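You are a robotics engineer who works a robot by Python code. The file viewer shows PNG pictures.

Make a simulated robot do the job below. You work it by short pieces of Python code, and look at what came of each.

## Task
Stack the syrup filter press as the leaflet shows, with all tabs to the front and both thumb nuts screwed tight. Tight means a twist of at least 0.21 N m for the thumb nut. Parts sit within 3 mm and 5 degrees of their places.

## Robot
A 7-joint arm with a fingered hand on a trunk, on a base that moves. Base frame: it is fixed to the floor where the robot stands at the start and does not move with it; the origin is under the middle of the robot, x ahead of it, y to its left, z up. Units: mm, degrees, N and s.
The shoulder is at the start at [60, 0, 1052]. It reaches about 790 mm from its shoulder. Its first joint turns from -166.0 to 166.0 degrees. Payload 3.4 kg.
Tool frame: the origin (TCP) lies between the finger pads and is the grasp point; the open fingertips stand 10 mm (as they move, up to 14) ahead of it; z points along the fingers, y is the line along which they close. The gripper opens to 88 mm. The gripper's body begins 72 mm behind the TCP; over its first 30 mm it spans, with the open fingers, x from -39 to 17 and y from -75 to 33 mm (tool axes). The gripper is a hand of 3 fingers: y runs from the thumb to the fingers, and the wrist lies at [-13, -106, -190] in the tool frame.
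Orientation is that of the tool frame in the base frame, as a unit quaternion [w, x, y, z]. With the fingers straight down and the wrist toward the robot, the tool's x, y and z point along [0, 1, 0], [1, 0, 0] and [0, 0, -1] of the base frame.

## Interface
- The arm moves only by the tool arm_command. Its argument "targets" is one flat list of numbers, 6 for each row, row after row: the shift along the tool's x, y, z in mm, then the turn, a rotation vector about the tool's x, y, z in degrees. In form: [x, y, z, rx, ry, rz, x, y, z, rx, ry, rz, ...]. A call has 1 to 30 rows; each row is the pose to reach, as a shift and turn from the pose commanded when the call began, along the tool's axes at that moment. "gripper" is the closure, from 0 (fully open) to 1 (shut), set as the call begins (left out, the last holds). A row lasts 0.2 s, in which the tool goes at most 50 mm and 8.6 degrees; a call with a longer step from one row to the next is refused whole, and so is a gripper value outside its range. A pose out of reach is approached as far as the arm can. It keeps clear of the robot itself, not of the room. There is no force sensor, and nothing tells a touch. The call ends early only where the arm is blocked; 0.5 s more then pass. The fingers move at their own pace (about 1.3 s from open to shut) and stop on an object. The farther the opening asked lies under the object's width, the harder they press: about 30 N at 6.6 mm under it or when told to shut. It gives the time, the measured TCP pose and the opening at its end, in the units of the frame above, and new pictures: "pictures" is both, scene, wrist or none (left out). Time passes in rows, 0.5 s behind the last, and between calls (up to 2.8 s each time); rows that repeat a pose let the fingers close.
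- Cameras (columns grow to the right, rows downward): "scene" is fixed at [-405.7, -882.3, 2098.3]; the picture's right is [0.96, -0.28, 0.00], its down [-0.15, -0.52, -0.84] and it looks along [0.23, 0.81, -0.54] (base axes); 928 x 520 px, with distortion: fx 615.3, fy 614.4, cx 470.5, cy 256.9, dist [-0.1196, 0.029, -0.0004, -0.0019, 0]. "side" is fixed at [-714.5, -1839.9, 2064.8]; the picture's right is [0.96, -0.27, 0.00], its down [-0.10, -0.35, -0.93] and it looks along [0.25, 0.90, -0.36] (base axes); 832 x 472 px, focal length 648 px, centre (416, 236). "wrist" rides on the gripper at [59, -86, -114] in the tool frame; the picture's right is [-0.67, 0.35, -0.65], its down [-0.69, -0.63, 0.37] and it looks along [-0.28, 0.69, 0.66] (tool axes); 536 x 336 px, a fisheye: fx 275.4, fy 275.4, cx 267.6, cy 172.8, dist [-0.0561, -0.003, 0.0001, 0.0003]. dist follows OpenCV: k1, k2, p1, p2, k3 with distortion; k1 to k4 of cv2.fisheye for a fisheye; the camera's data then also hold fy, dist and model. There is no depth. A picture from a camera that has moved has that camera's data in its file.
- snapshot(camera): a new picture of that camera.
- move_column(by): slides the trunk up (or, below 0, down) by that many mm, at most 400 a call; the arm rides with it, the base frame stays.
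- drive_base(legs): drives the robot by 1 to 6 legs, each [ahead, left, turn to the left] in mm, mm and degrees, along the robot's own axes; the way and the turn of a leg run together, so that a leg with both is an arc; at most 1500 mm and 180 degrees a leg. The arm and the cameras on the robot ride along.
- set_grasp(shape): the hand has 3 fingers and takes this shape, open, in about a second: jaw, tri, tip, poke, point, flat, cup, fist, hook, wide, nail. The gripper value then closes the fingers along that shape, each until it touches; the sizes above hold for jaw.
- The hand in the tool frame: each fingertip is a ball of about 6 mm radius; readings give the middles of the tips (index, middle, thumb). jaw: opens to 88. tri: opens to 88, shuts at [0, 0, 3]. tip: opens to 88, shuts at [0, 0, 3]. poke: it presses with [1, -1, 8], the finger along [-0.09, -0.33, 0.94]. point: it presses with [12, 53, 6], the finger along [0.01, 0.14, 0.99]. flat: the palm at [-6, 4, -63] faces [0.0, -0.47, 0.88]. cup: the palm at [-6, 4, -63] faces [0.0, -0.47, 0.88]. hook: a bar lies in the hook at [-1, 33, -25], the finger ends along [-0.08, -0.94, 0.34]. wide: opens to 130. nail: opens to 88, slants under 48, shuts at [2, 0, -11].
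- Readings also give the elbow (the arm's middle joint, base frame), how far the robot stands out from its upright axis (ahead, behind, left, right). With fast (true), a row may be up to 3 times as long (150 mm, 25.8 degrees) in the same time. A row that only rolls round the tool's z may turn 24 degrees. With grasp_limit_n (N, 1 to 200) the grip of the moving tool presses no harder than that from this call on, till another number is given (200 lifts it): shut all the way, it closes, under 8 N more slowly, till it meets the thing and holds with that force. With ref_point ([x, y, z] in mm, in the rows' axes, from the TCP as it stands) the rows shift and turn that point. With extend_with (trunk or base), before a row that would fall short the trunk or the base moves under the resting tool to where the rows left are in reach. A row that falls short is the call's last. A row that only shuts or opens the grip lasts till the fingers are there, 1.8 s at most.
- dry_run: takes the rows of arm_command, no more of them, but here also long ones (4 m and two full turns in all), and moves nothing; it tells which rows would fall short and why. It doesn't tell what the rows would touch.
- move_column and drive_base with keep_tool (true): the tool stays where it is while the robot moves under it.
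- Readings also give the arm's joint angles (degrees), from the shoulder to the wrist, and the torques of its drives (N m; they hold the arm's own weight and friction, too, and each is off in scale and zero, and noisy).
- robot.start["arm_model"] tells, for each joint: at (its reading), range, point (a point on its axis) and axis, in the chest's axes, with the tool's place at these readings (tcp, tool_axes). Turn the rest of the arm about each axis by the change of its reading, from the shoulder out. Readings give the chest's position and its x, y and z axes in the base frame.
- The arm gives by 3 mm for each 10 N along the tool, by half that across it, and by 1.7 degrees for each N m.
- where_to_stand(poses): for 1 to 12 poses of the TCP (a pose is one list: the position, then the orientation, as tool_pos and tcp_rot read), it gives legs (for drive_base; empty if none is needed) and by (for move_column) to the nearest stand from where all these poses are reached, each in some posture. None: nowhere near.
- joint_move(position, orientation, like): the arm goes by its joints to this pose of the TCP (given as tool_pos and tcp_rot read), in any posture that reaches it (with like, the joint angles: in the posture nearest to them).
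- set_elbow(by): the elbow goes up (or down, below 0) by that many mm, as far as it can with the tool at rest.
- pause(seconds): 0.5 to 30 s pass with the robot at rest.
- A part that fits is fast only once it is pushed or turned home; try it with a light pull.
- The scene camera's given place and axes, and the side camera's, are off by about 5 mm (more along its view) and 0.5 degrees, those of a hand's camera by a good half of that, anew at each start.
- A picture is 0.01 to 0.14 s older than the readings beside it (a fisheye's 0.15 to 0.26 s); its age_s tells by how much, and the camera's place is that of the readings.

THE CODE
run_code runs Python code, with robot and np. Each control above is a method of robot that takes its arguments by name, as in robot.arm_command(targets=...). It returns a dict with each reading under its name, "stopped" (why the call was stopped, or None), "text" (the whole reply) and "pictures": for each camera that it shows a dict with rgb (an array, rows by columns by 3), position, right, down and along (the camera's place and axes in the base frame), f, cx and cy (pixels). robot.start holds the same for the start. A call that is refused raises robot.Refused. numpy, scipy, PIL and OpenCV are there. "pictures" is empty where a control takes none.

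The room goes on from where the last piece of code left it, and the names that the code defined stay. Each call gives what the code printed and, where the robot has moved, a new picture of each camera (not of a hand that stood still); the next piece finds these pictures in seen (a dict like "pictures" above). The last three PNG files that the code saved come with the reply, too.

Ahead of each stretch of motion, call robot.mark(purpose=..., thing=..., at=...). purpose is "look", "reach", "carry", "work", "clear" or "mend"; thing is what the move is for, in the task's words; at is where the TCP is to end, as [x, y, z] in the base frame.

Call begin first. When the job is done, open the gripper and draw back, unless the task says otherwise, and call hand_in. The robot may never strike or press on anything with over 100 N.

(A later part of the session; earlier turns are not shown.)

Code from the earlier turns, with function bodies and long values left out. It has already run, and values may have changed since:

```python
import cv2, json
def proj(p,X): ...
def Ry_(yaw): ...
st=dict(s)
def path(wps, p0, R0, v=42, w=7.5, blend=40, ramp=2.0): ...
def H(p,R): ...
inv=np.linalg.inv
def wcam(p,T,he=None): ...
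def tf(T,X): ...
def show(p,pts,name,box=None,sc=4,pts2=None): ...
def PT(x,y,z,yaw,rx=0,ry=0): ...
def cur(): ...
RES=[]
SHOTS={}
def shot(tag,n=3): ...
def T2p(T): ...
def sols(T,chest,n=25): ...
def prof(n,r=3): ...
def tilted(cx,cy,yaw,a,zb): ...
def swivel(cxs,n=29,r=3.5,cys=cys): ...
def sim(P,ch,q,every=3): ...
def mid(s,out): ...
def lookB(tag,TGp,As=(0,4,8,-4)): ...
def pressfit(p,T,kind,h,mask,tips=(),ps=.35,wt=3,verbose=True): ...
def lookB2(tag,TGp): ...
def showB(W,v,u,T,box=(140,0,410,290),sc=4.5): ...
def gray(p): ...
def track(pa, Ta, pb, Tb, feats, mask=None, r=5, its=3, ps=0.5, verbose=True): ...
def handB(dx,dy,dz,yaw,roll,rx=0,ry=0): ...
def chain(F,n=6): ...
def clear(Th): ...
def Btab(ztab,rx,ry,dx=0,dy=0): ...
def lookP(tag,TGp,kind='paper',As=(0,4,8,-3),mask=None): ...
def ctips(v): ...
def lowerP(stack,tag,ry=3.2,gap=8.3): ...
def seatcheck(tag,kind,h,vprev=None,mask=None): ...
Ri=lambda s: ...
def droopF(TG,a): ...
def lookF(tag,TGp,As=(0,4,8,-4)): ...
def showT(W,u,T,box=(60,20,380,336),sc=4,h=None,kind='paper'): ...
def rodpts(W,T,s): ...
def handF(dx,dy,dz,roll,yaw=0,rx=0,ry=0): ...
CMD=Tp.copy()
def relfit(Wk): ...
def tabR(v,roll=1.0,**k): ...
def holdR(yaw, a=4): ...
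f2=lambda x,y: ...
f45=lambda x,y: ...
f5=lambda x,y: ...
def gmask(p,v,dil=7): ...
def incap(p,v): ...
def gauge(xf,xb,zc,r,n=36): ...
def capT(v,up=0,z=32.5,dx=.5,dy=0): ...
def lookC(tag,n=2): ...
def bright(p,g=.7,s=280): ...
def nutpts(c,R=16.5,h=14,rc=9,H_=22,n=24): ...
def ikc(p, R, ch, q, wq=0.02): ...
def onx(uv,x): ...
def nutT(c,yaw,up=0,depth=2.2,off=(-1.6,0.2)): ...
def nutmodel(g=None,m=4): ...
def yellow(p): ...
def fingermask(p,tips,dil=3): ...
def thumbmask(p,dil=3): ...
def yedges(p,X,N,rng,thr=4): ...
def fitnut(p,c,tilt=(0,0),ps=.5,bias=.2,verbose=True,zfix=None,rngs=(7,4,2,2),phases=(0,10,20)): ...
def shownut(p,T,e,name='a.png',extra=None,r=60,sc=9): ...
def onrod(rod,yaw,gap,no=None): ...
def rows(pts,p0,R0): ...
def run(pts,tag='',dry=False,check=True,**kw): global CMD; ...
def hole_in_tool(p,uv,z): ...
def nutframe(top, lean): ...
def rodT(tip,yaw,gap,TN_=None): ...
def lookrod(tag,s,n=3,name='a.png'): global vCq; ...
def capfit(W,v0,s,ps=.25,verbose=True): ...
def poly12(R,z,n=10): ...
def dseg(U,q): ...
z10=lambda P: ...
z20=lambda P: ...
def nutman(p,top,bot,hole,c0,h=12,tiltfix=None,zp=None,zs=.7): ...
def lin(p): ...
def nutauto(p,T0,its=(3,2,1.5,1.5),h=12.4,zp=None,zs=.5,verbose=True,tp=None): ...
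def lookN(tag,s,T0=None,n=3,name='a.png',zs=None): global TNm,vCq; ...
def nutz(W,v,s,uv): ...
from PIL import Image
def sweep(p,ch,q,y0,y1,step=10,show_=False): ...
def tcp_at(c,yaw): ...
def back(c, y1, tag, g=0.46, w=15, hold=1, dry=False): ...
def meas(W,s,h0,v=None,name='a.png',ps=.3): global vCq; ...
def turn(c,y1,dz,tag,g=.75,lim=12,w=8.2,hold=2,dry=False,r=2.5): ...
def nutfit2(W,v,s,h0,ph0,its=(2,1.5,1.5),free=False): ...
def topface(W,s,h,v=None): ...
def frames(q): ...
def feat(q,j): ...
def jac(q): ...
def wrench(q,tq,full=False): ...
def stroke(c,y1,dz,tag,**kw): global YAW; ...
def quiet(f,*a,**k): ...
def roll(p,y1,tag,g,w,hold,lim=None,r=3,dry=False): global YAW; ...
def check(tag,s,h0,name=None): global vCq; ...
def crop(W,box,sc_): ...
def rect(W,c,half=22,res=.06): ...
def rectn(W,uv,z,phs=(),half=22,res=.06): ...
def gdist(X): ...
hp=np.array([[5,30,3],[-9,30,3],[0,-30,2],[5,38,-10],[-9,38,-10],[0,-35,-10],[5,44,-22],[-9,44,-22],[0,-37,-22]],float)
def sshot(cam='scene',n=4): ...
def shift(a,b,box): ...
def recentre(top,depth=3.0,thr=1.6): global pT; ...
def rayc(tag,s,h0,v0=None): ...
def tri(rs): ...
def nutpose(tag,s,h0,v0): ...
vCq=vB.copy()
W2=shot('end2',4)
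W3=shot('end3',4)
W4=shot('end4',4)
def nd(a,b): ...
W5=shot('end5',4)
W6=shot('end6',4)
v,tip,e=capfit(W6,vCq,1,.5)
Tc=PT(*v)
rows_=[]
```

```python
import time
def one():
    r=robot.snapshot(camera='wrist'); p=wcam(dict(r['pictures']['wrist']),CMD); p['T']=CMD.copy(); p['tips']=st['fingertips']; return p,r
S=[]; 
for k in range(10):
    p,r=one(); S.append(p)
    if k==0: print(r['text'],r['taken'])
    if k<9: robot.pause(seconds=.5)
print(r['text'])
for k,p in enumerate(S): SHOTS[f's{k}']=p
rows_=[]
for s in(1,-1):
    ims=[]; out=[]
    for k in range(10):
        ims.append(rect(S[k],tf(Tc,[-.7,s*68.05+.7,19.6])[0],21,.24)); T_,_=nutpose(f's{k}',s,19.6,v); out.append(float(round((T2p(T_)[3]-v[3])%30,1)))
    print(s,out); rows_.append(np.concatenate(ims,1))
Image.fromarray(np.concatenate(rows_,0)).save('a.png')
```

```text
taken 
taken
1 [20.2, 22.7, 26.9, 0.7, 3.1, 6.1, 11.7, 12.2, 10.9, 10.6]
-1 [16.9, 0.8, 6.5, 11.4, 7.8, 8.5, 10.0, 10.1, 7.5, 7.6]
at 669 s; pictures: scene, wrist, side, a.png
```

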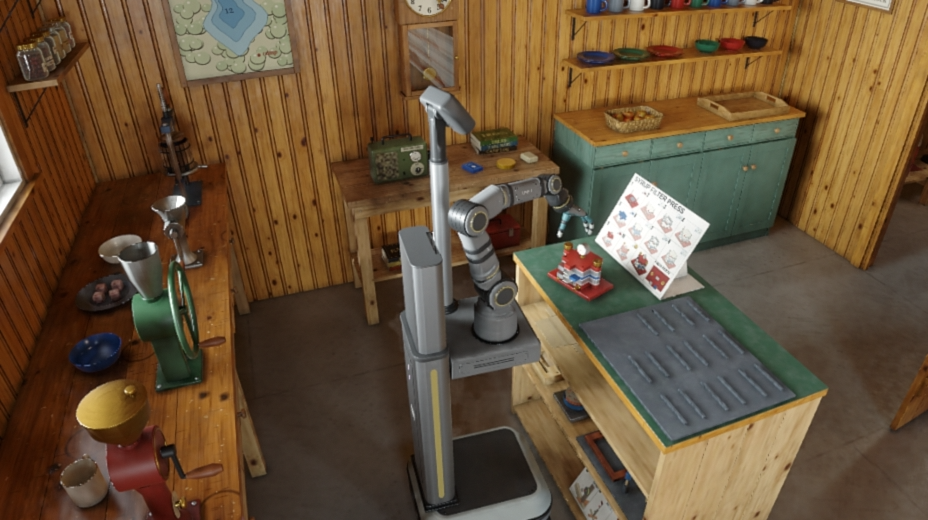

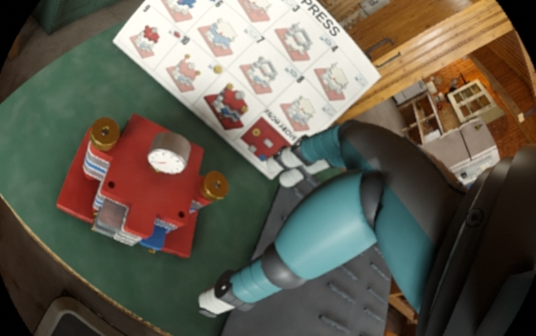

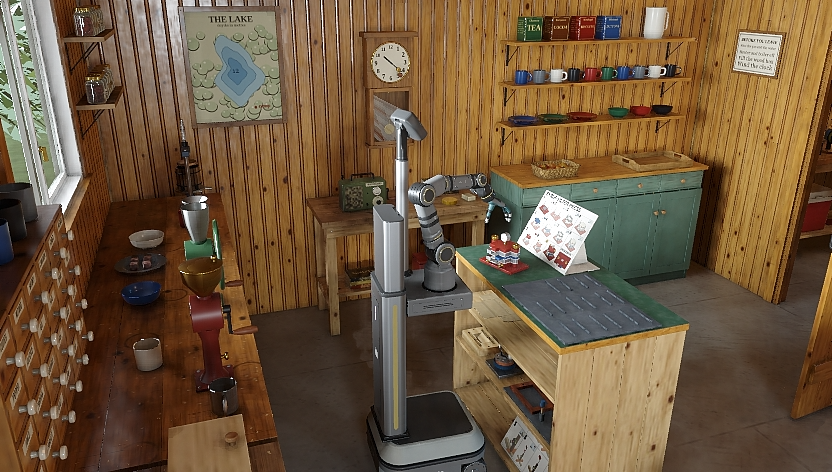

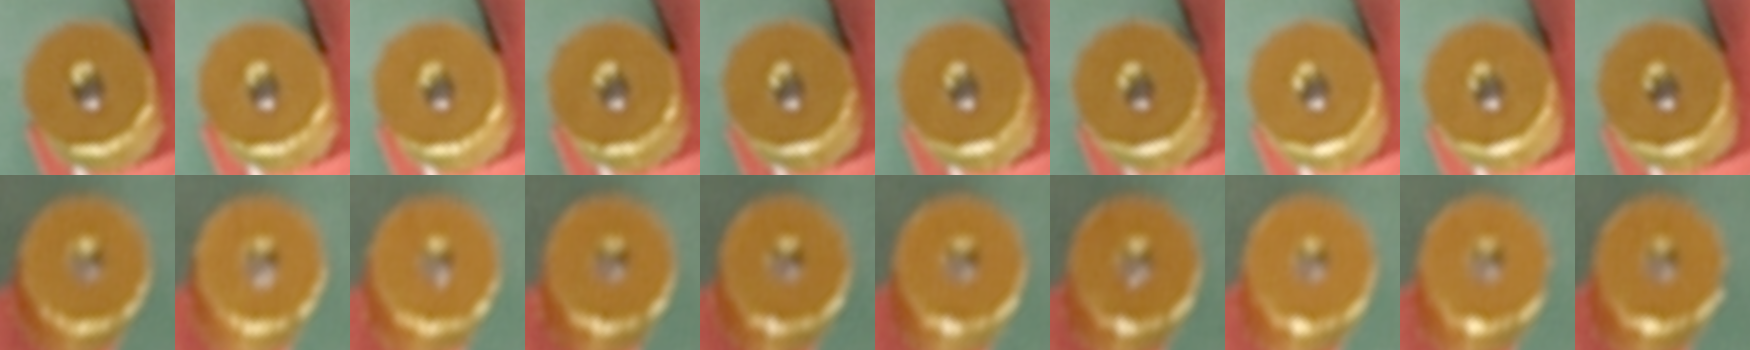

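```python
W7=shot('end7',4); v,tip,e=capfit(W7,vCq,1,.5)
for s in(1,-1):
    T_,_=nutpose('end7',s,19.6,v); print(s,round((T2p(T_)[3]-v[3])%30,1))
Image.fromarray(nd(S[-1],W7)).resize((1072,672)).save('a.png'); Image.fromarray(nd(S[-3],S[-1])).resize((1072,672)).save('b.png')
```

```text
cap [435.51 712.79 965.2   22.55   0.39  -0.94   1.11] n 138 mad 0.16 tip [409.22 775.44 980.96]
1 11.4
-1 13.2
at 672 s; pictures: a.png, b.png
```

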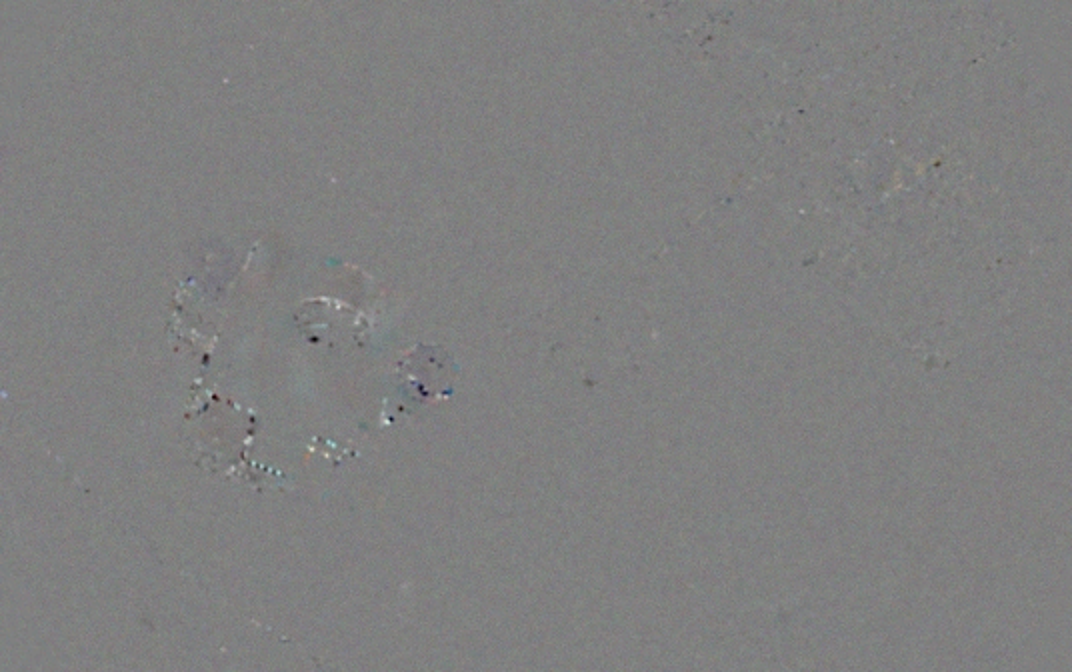

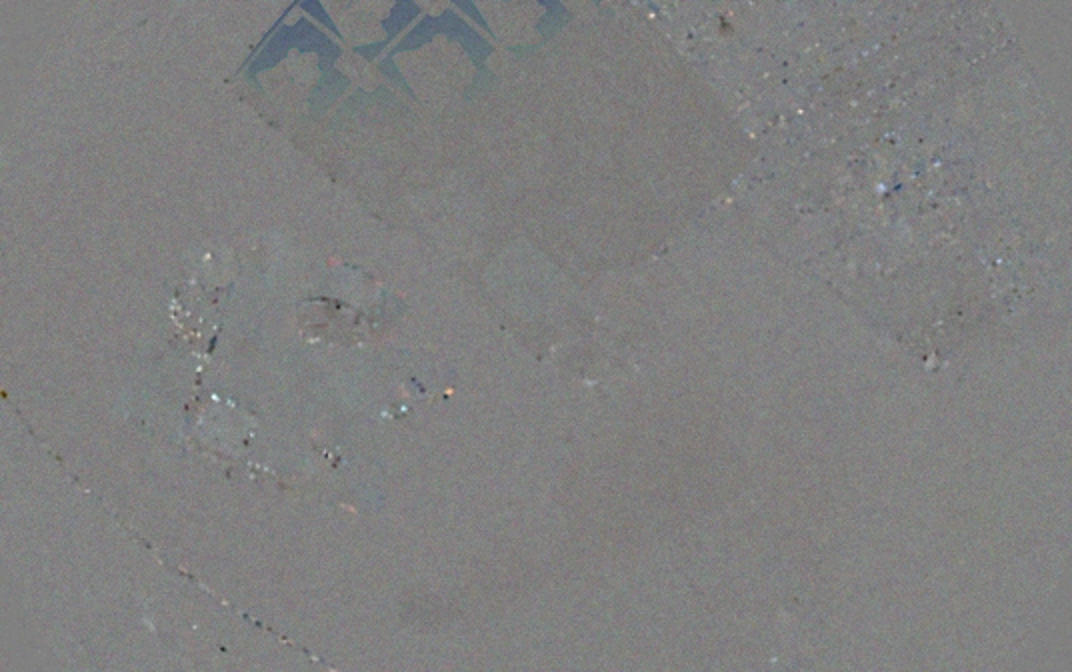

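```python
pT=np.array([410.2,775.8,981.0]); vCq=np.array([436.2,711.8,965.2,22.4,0,0]); Tc=PT(*vCq)
robot.mark(purpose='mend',thing='thumb nut',at=[float(a) for a in pT])
pts=path([(pT+[-8,2,70],Ry_(112)),(pT+[0,0,28],Ry_(135)),(pT,Ry_(135))],*cur(),v=40,w=8,blend=25)
print(len(pts),[round(float((gdist(tf(H(p,R),hp))-7).min())) for p,R in pts])
run(pts,'toL2',gripper=.46); YAW=135
W=shot('mL0',1); T_,v=nutpose('mL0',1,19.6,vCq); print(v.round(2),'phase',round((T2p(T_)[3]-v[3])%30,1),'top',T_[:3,3].round(2),'tool',tf(inv(W['T']),T_[:3,3])[0].round(2))
show(bright(W,.6,290),None,'a.png',(130,150,340,320),5)
```

```text
20 [95, 88, 80, 74, 68, 62, 59, 58, 58, 61, 55, 48, 43, 39, 39, 33, 24, 17, 10, 8]
toL2 | t 676.9 cmd [410.2 775.8 981. ] [135.   0.   0.] dev [ 3.7  0.9 -3.  -0.1 -0.  -0.2] w 47.2 q [-34.1, 35.8, -14.4, 75.8, 41.7, 88.0, -122.5] tq [-0.14, -9.27, -0.7, -4.84, 0.43, 0.26, 0.05] 
[433.63 711.16 968.9   22.53   0.03   0.02] phase 4.2 top [407.82 774.65 988.48] tool [ 2.49  0.87 -7.48]
at 677 s; pictures: scene, wrist, side, a.png
```

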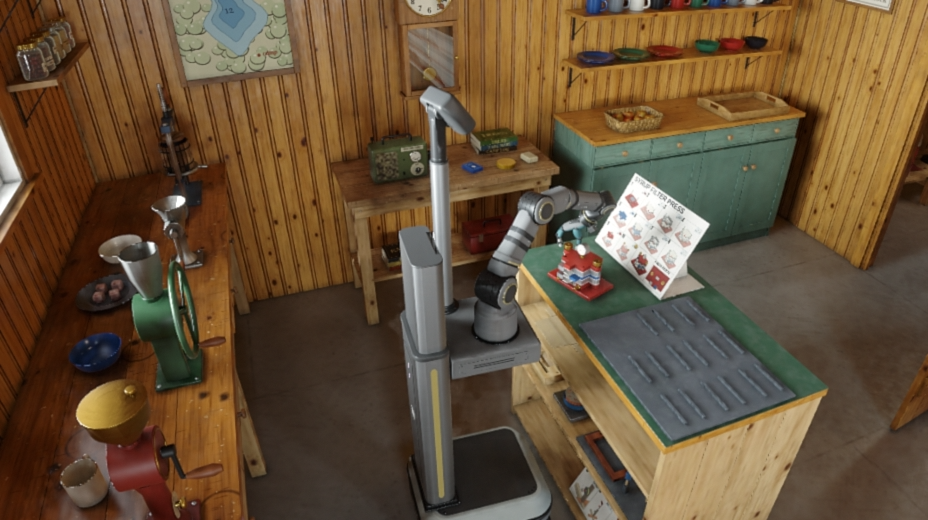

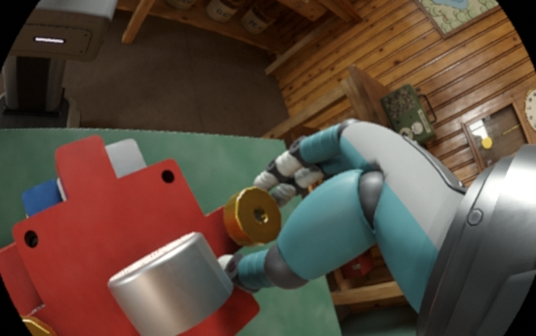

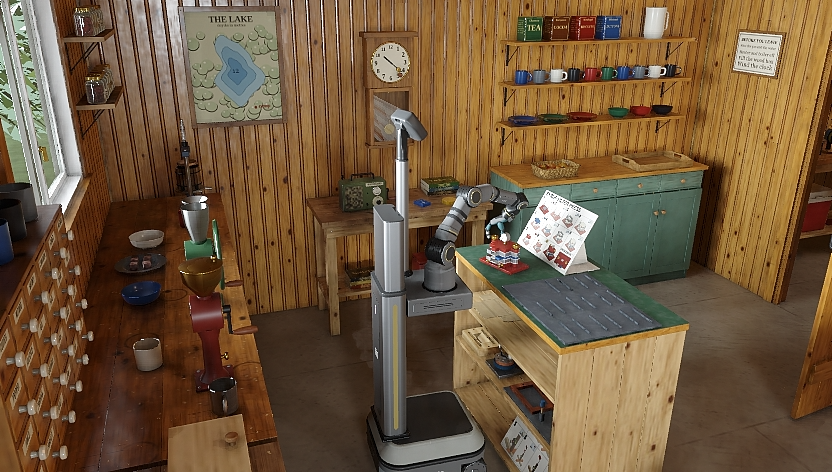

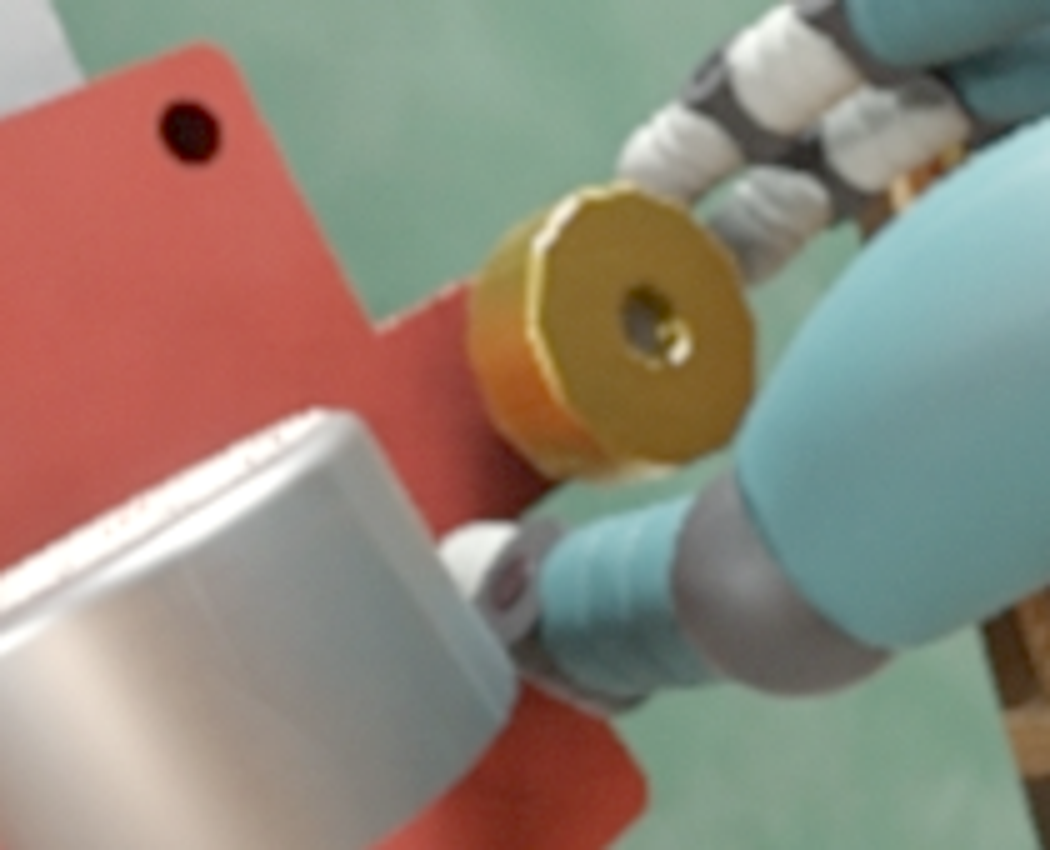

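```python
def look(tag,s,n=1):
    global vCq
    W=shot(tag,n); T_,v=nutpose(tag,s,19.6,vCq); tl=tf(inv(W['T']),T_[:3,3])[0]; ph=(T2p(T_)[3]-v[3])%30
    print('   ',tag,'cap',v.round(1),'phase',round(ph,1),'top',T_[:3,3].round(1),'tool',tl.round(1)); return T_[:3,3],tl,ph
def step(y1,tag,g,lim,hold=0,dp=None):
    global YAW,pT
    y0=YAW; p0_=cur()[0]; p1=pT+(0 if dp is None else dp); n=int(np.ceil(abs(y1-y0)/7.5))
    pts=[(pT,Ry_(y0))]*hold+[(pT+(p1-pT)*u,Ry_(y0+(y1-y0)*u)) for u in np.arange(1,n+1)/n]
    quiet(run,pts,tag,gripper=g,grasp_limit_n=lim); pT=p1; YAW=y1; x,sd,_=wrench(np.array(st['joint angles']),st['joint torques'])
    print(tag,'t',st['clock'],'yaw',y1,'dev',RES[-1][1][:3].round(1),'w',st['grip_width'],'F',x[:3].round(1),'Mz',x[5].round(2),'tips',st['fingertips']); return x
def corr(x): 
    f=x[:2]; return np.r_[np.clip(-f/3.5,-1.2,1.2),0] if np.hypot(*f)>2 else np.zeros(3)
vCq=np.array([433.63,711.16,968.9,22.53,0,0])
top,tl,ph=look('mL0',1)
pT=top-Ry_(135)@np.array([-.8,-.2,0])+[0,0,-4.2]; print(pT.round(1))
quiet(run,[(pT,Ry_(135))],'centre')
x=step(100,'mL1',.75,13,hold=3); look('mL1',1)
for k,y_ in enumerate((70,45)):
    if x[5]<-.27: break
    x=step(y_,f'mL{k+2}',.75,13,dp=corr(x)); look(f'mL{k+2}',1)
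```

```text
mL0 cap [434.1 711.2 968.2  22.7   0.    0. ] phase 7.5 top [408.5 774.7 987.7] tool [ 2.   0.4 -6.7]
[407.8 774.2 983.5]
mL1 t 685.0 yaw 100 dev [-0.2  0.9 -1.3] w 20.0 F [-0.1  2.1  2.4] Mz -0.04 tips [[5.4, 13.9, 3.7], [-8.7, 16.2, 2.7], [-0.1, -15.6, 1.8]]
    mL1 cap [436.7 710.8 966.1  22.3   1.1  -0. ] phase 9.0 top [410.6 773.8 987. ] tool [-2.6 -0.9 -3.5]
mL2 t 688.3 yaw 70 dev [ 0.3  0.5 -1.1] w 19.4 F [ 0.8 -2.9  1.1] Mz -0.09 tips [[5.4, 16.6, 2.9], [-9.9, 17.4, 4.3], [0.4, -16.3, 2.8]]
    mL2 cap [437.3 710.6 965.3  22.8   1.   -0.1] phase 25.8 top [410.5 773.4 986.1] tool [-2.6  0.7 -2.6]
mL3 t 691.8 yaw 45 dev [ 0.5  1.6 -0.6] w 19.2 F [ 0.6 -2.   1.7] Mz -0.04 tips [[5.4, 16.6, 2.9], [-10.6, 16.4, 4.8], [0.4, -16.3, 2.8]]
    mL3 cap [435.6 710.5 967.3  22.9   0.   -0.1] phase 2.5 top [408.7 772.7 987. ] tool [-2.  -0.5 -3.4]
at 692 s; pictures: scene, wrist, side
```

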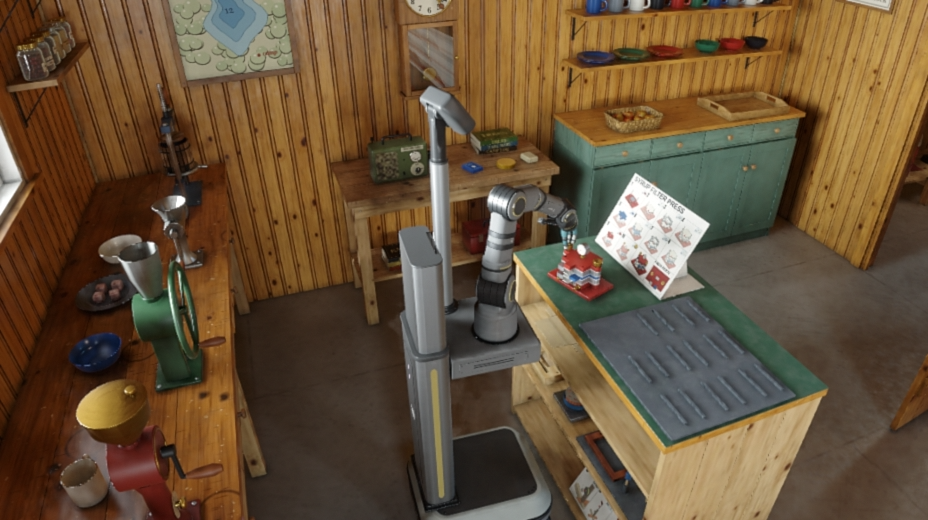

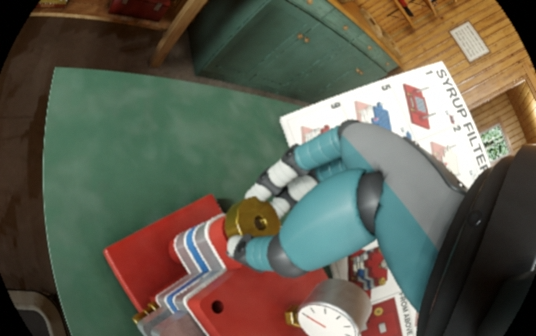

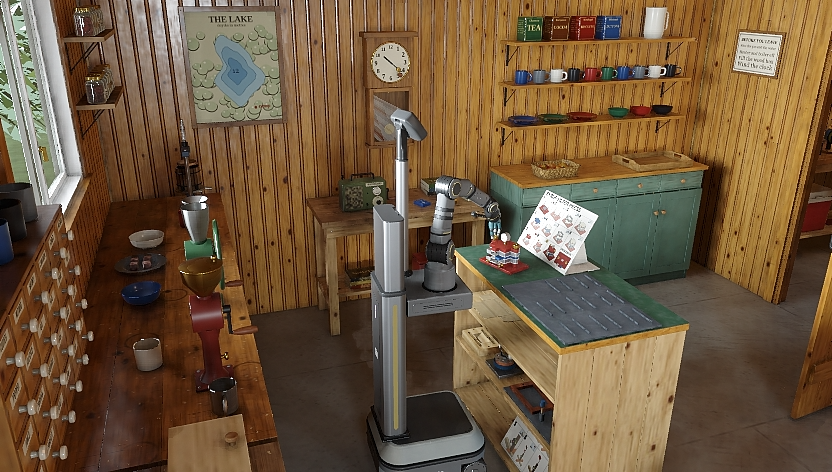

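```python
x=step(10,'mL4',.75,13,dp=corr(x)-[0,0,.3])
if x[5]>-.27: x=step(-23,'mL5',.75,13,dp=corr(x))
look('mL5',1); show(bright(SHOTS['mL5'],.6,290),None,'a.png',(130,150,340,320),5)
```

```text
mL4 t 693.4 yaw 10 dev [1.1 1.5 0.2] w 19.3 F [-0.2 -3.3  1.6] Mz 0.0 tips [[6.1, 17.1, 4.2], [-10.6, 16.4, 4.8], [0.1, -17.2, 3.0]]
mL5 t 695.0 yaw -23 dev [ 1.1 -0.   0.3] w 19.2 F [-2.2  0.6  0.1] Mz -0.1 tips [[6.1, 17.1, 4.2], [-10.6, 16.4, 4.8], [-1.2, -16.7, 3.7]]
    mL5 cap [434.9 712.3 965.6  22.4   0.1   0.2] phase 29.5 top [408.3 775.5 985.4] tool [-0.1  0.9 -2.2]
at 695 s; pictures: scene, wrist, side, a.png
```

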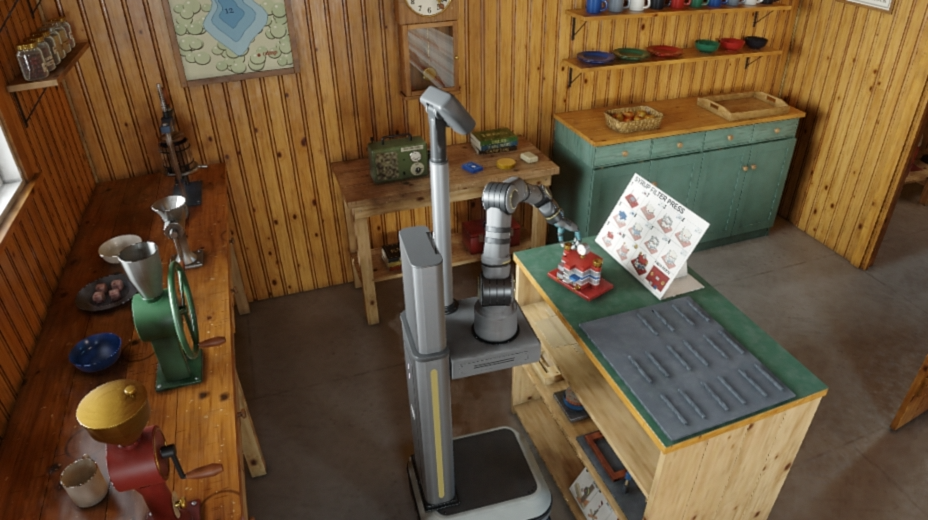

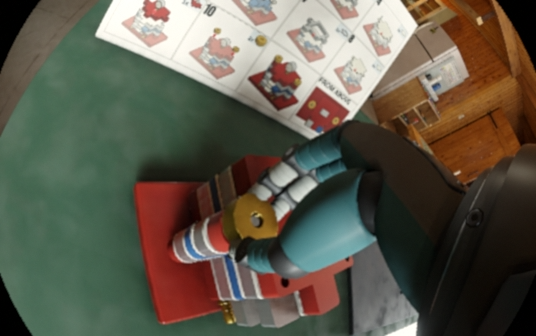

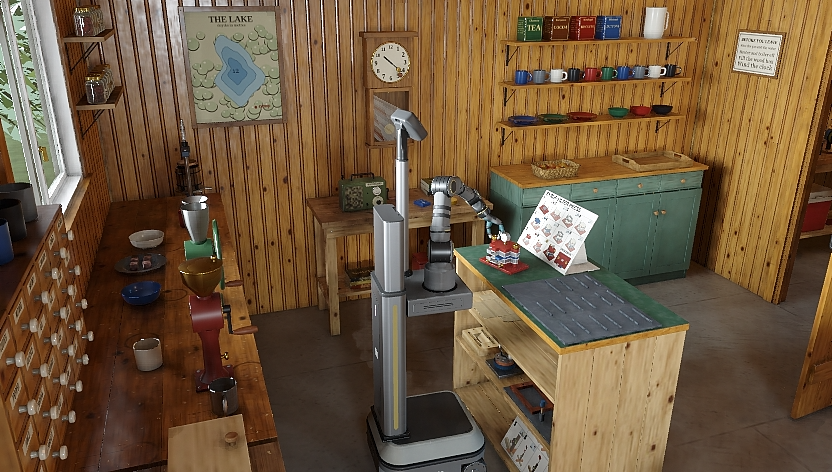

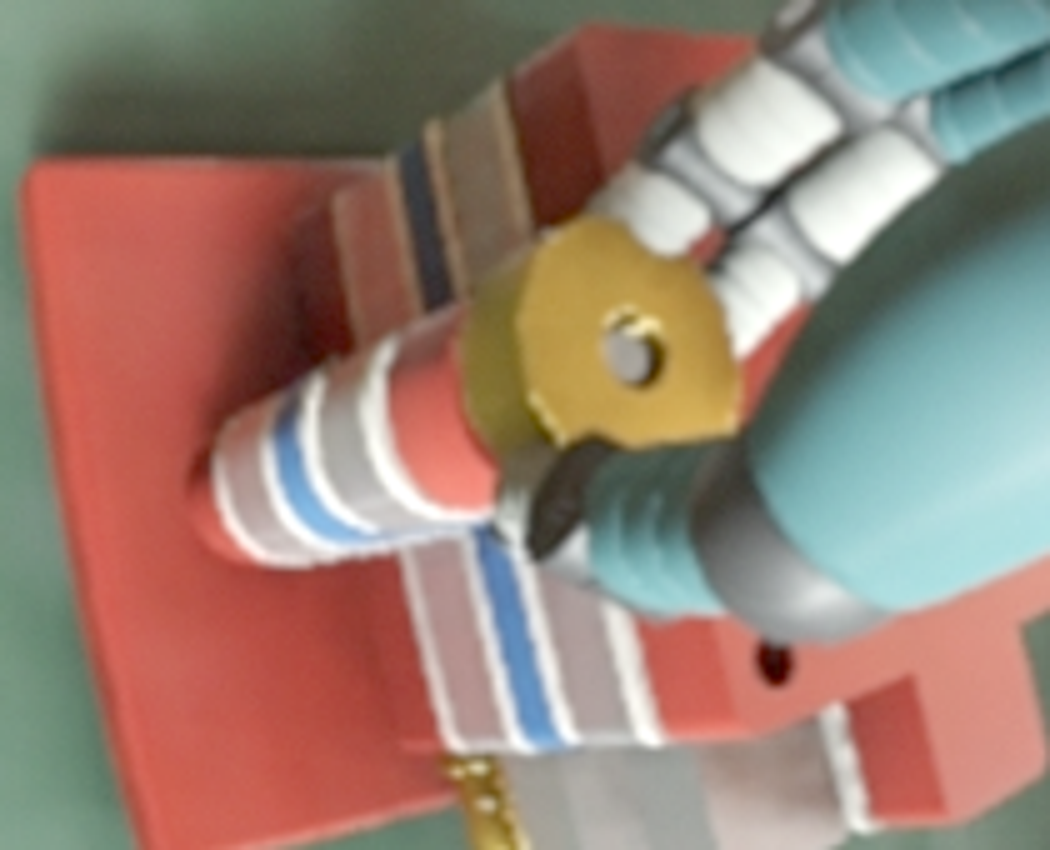

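```python
def bore(t,s,v0):
    W=SHOTS[t]; T_,v=nutpose(t,s,19.3,v0); a=T_[:3,3]; d=a-W['position']; d[2]=0; d/=np.linalg.norm(d); tt=np.array([d[1],-d[0],0])
    U,V=np.meshgrid(np.arange(-7,7,.04),np.arange(7,-7,-.04)); X=a+U[...,None]*tt+V[...,None]*d
    uv=proj(W,X.reshape(-1,3)).reshape(*U.shape,2).astype(np.float32); raw=cv2.remap(W['rgb'].astype(np.float32),uv[...,0],uv[...,1],cv2.INTER_CUBIC)
    bl=raw[...,2]/(raw[...,0]+5); pr=bl[:,150:200].mean(1); vv=V[:,0]; k=pr.argmax(); lo=np.median(pr[:40]); thr=(pr[k]+lo)/2
    i0=k
    while i0>0 and pr[i0]>thr: i0-=1
    i1=k
    while i1<len(pr)-1 and pr[i1]>thr: i1+=1
    print(t,'far',vv[i0].round(2),'near',vv[i1].round(2),'span',(vv[i0]-vv[i1]).round(2),'phase',round((T2p(T_)[3]-v[3])%30,1),'cap',v.round(2))
    im=cv2.remap(bright(W,.6,300)['rgb'],uv[...,0],uv[...,1],cv2.INTER_CUBIC).copy(); im[::25,::3]=0; cv2.putText(im,t,(5,22),0,.7,(255,255,255),2); return im
shot('mL6',1); shot('mL7',1); vCq=np.array([434.9,712.3,965.6,22.4,0,0])
Image.fromarray(np.concatenate([bore(t,1,vCq) for t in('tL9','mL5','mL6','mL7')],1)).save('a.png')
Image.fromarray(nd(SHOTS['mL5'],SHOTS['mL7'])).crop((130,150,360,336)).resize((1150,930)).save('b.png')
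Image.fromarray(np.concatenate([crop(SHOTS[t],(160,160,300,330),6) for t in('tL9','mL7')],1)).save('c.png')
```

```text
tL9 far 1.36 near -4.76 span 6.12 phase 0.5 cap [435.42 712.4  964.9   20.81   0.13   0.5 ]
mL5 far 0.84 near -5.12 span 5.96 phase 28.1 cap [434.91 712.3  965.64  22.41   0.13   0.23]
mL6 far 1.44 near -4.44 span 5.88 phase 24.4 cap [434.94 712.23 965.49  22.4    0.42   0.43]
mL7 far 0.76 near -5.2 span 5.96 phase 24.7 cap [434.93 712.18 965.52  22.41   0.35   0.37]
at 697 s; pictures: a.png, b.png, c.png
```

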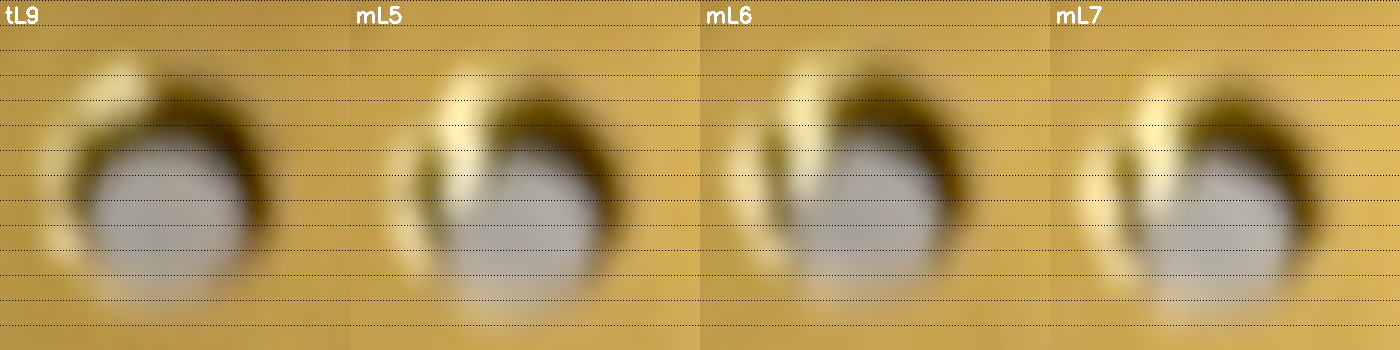

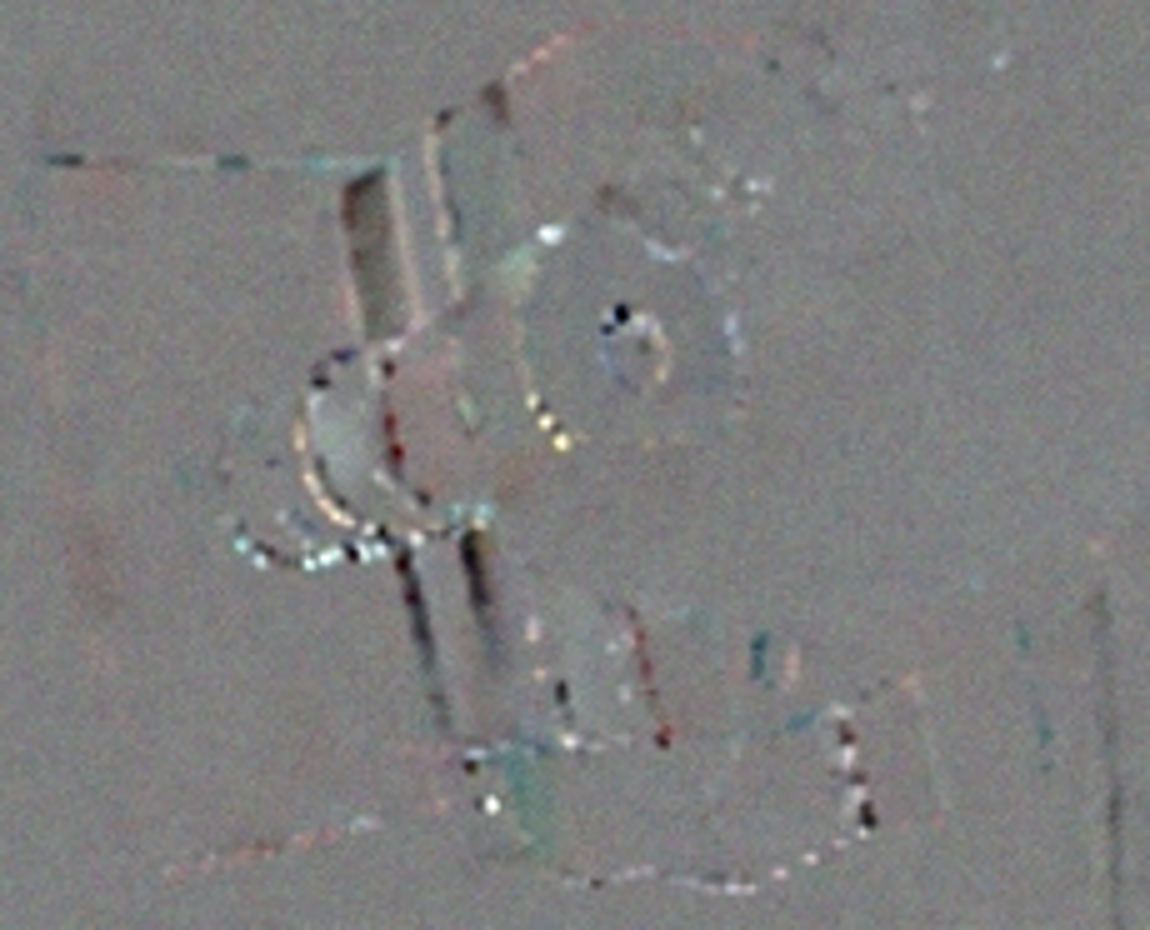

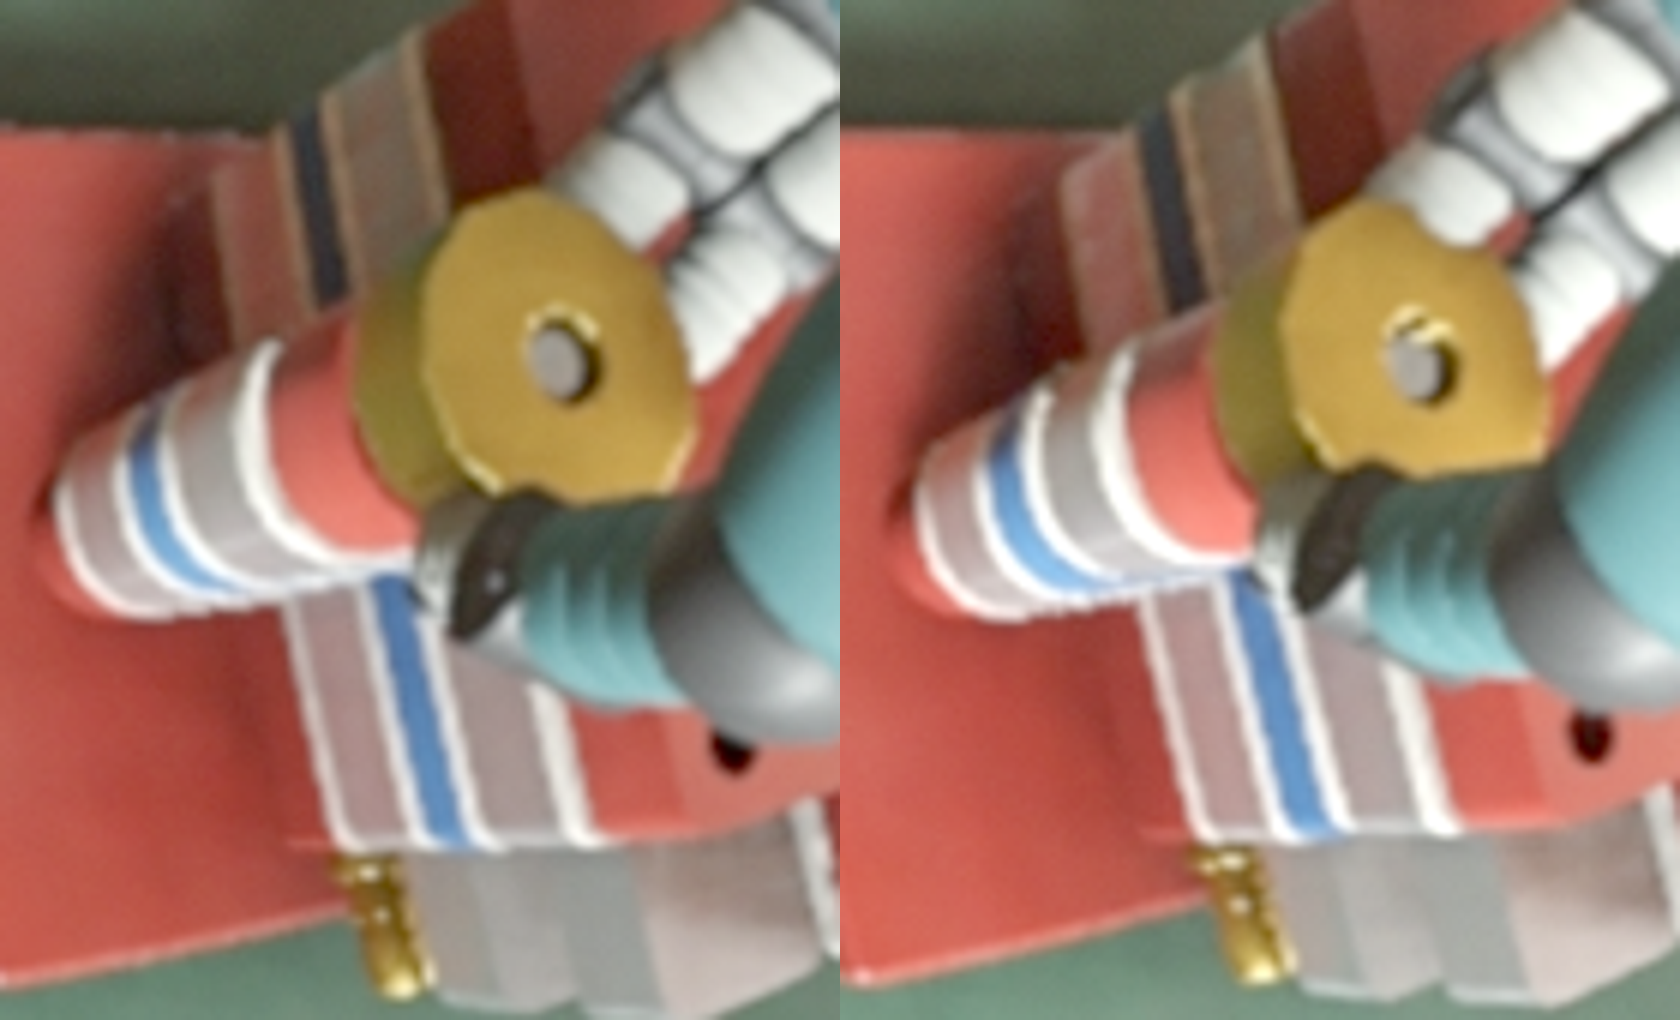

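```python
pT=np.array([409.3,774.6,982.6])
roll(pT,160,'backL10',.46,15,1)
top,tl,ph=look('mL8',1)
new=np.array([top[0],top[1],top[2]-3.8]); print(new.round(1))
if np.linalg.norm(new-pT)<3: pT=new
x=roll(pT,-23,'turnL11',.74,10,3,11); print(st['fingertips'])
look('mL9',1); bore('mL9',1,vCq); show(bright(SHOTS['mL9'],.6,290),None,'a.png',(130,150,340,320),5)
```

```text
backL10 t 701.1 dev [ 1.5 -0.4 -0.9  0.2 -0.1 -0.2] w 48.7 F [-0.4  0.  -0.3] Mz 0.08 J7 -0.01 q [ -30.   43.   -4.   62.   29.  101. -135.]
    mL8 cap [437.3 712.2 965.7  23.4  -0.1   0.5] phase 12.7 top [410.7 775.7 985.2] tool [-1.5 -0.9 -2.6]
[410.7 775.7 981.4]
turnL11 t 706.5 dev [-0.1  0.7  1.5 -0.1  0.1 -0. ] w 23.4 F [0.1 1.6 0.8] Mz -0.12 J7 0.17 q [-78.  16. -32. 106. -34.  52.  90.]
[[5.4, 17.7, 4.2], [-9.4, 17.3, 3.0], [-2.1, -19.5, 1.8]]
    mL9 cap [435.6 711.9 965.1  22.    0.3   0.1] phase 26.8 top [409.2 775.2 985. ] tool [-1.1 -1.2 -3.6]
mL9 far 0.84 near -5.08 span 5.92 phase 26.1 cap [435.64 711.9  965.08  21.97   0.29   0.13]
at 707 s; pictures: scene, wrist, side, a.png
```

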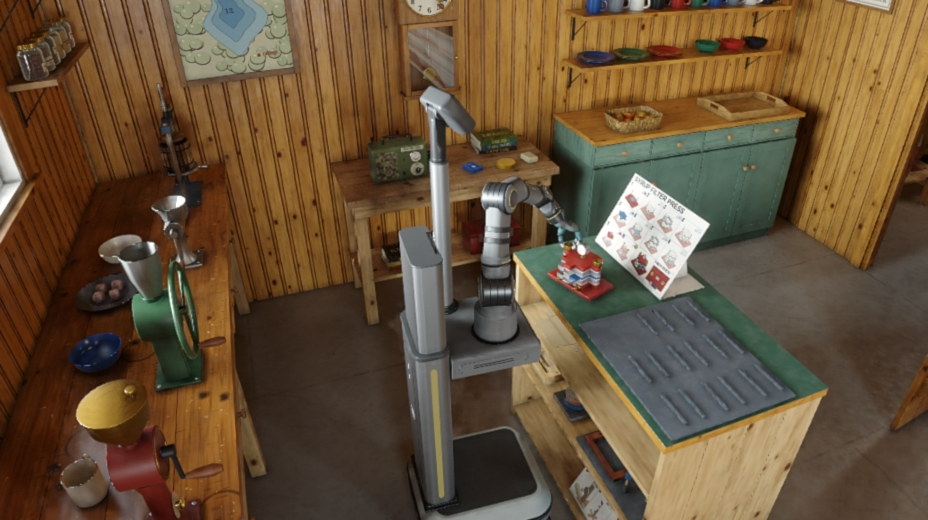

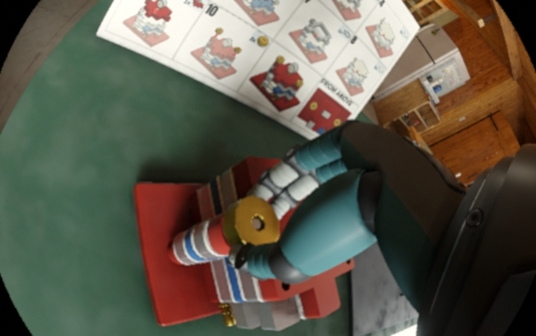

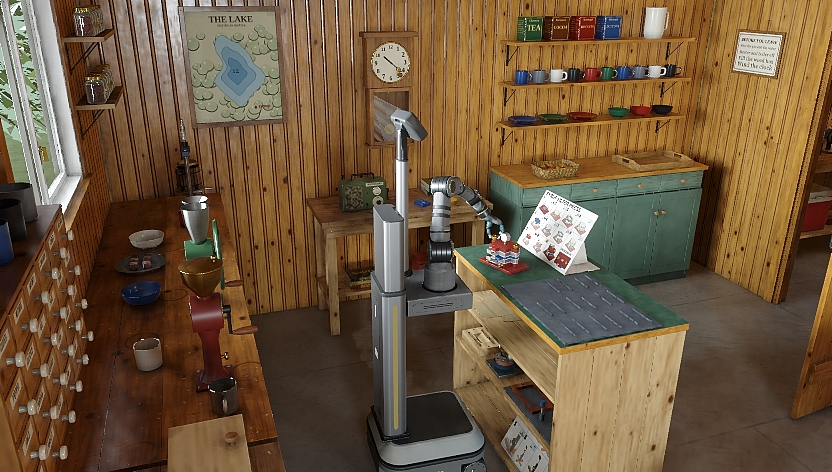

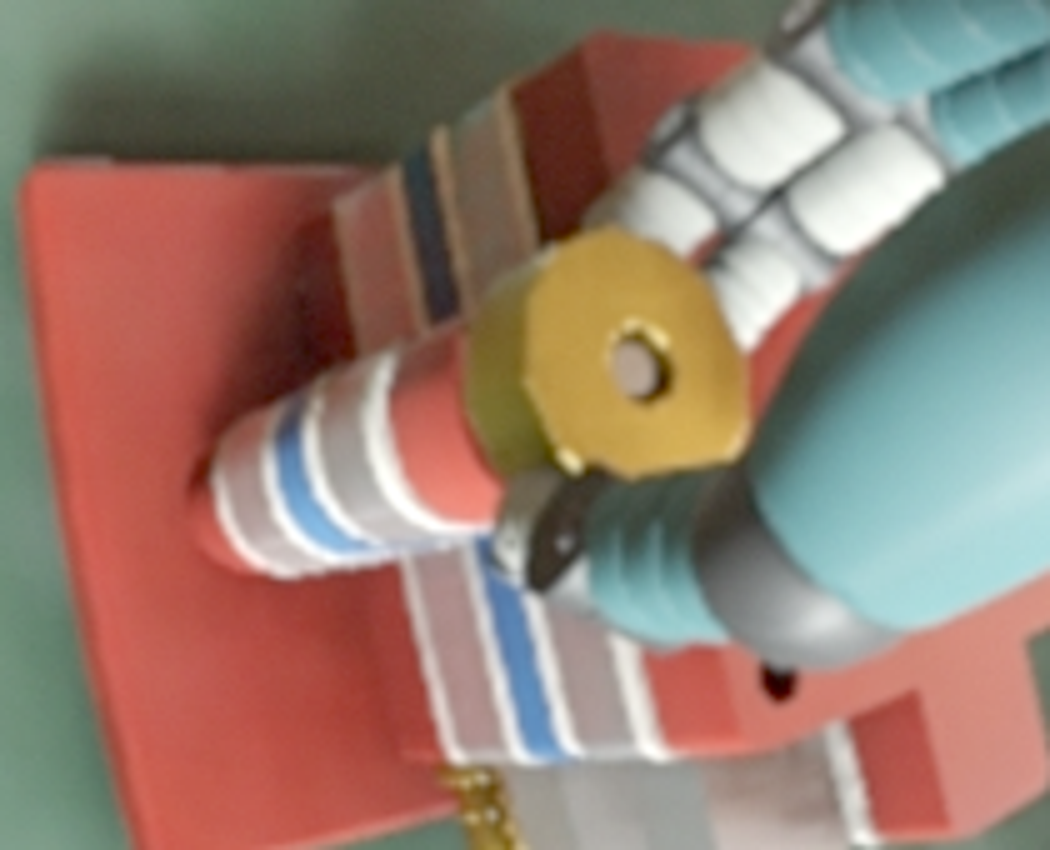

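```python
shot('mL10',1); shot('mL11',1)
Image.fromarray(np.concatenate([bore(t,1,vCq) for t in('tL9','mL9','mL10','mL11')],1)).save('a.png')
Image.fromarray(nd(SHOTS['mL9'],SHOTS['mL11'])).crop((130,150,360,336)).resize((920,744)).save('b.png')
Image.fromarray(nd(SHOTS['mL10'],SHOTS['mL11'])).crop((130,150,360,336)).resize((920,744)).save('c.png')
```

```text
tL9 far 1.36 near -4.76 span 6.12 phase 0.5 cap [435.42 712.4  964.9   20.81   0.13   0.5 ]
mL9 far 0.84 near -5.08 span 5.92 phase 26.1 cap [435.64 711.9  965.08  21.97   0.29   0.13]
mL10 far 0.84 near -5.04 span 5.88 phase 5.4 cap [435.64 711.91 965.1   21.97   0.22   0.11]
mL11 far 0.76 near -5.2 span 5.96 phase 0.3 cap [435.64 711.91 965.07  21.96   0.28   0.18]
at 707 s; pictures: a.png, b.png, c.png
```

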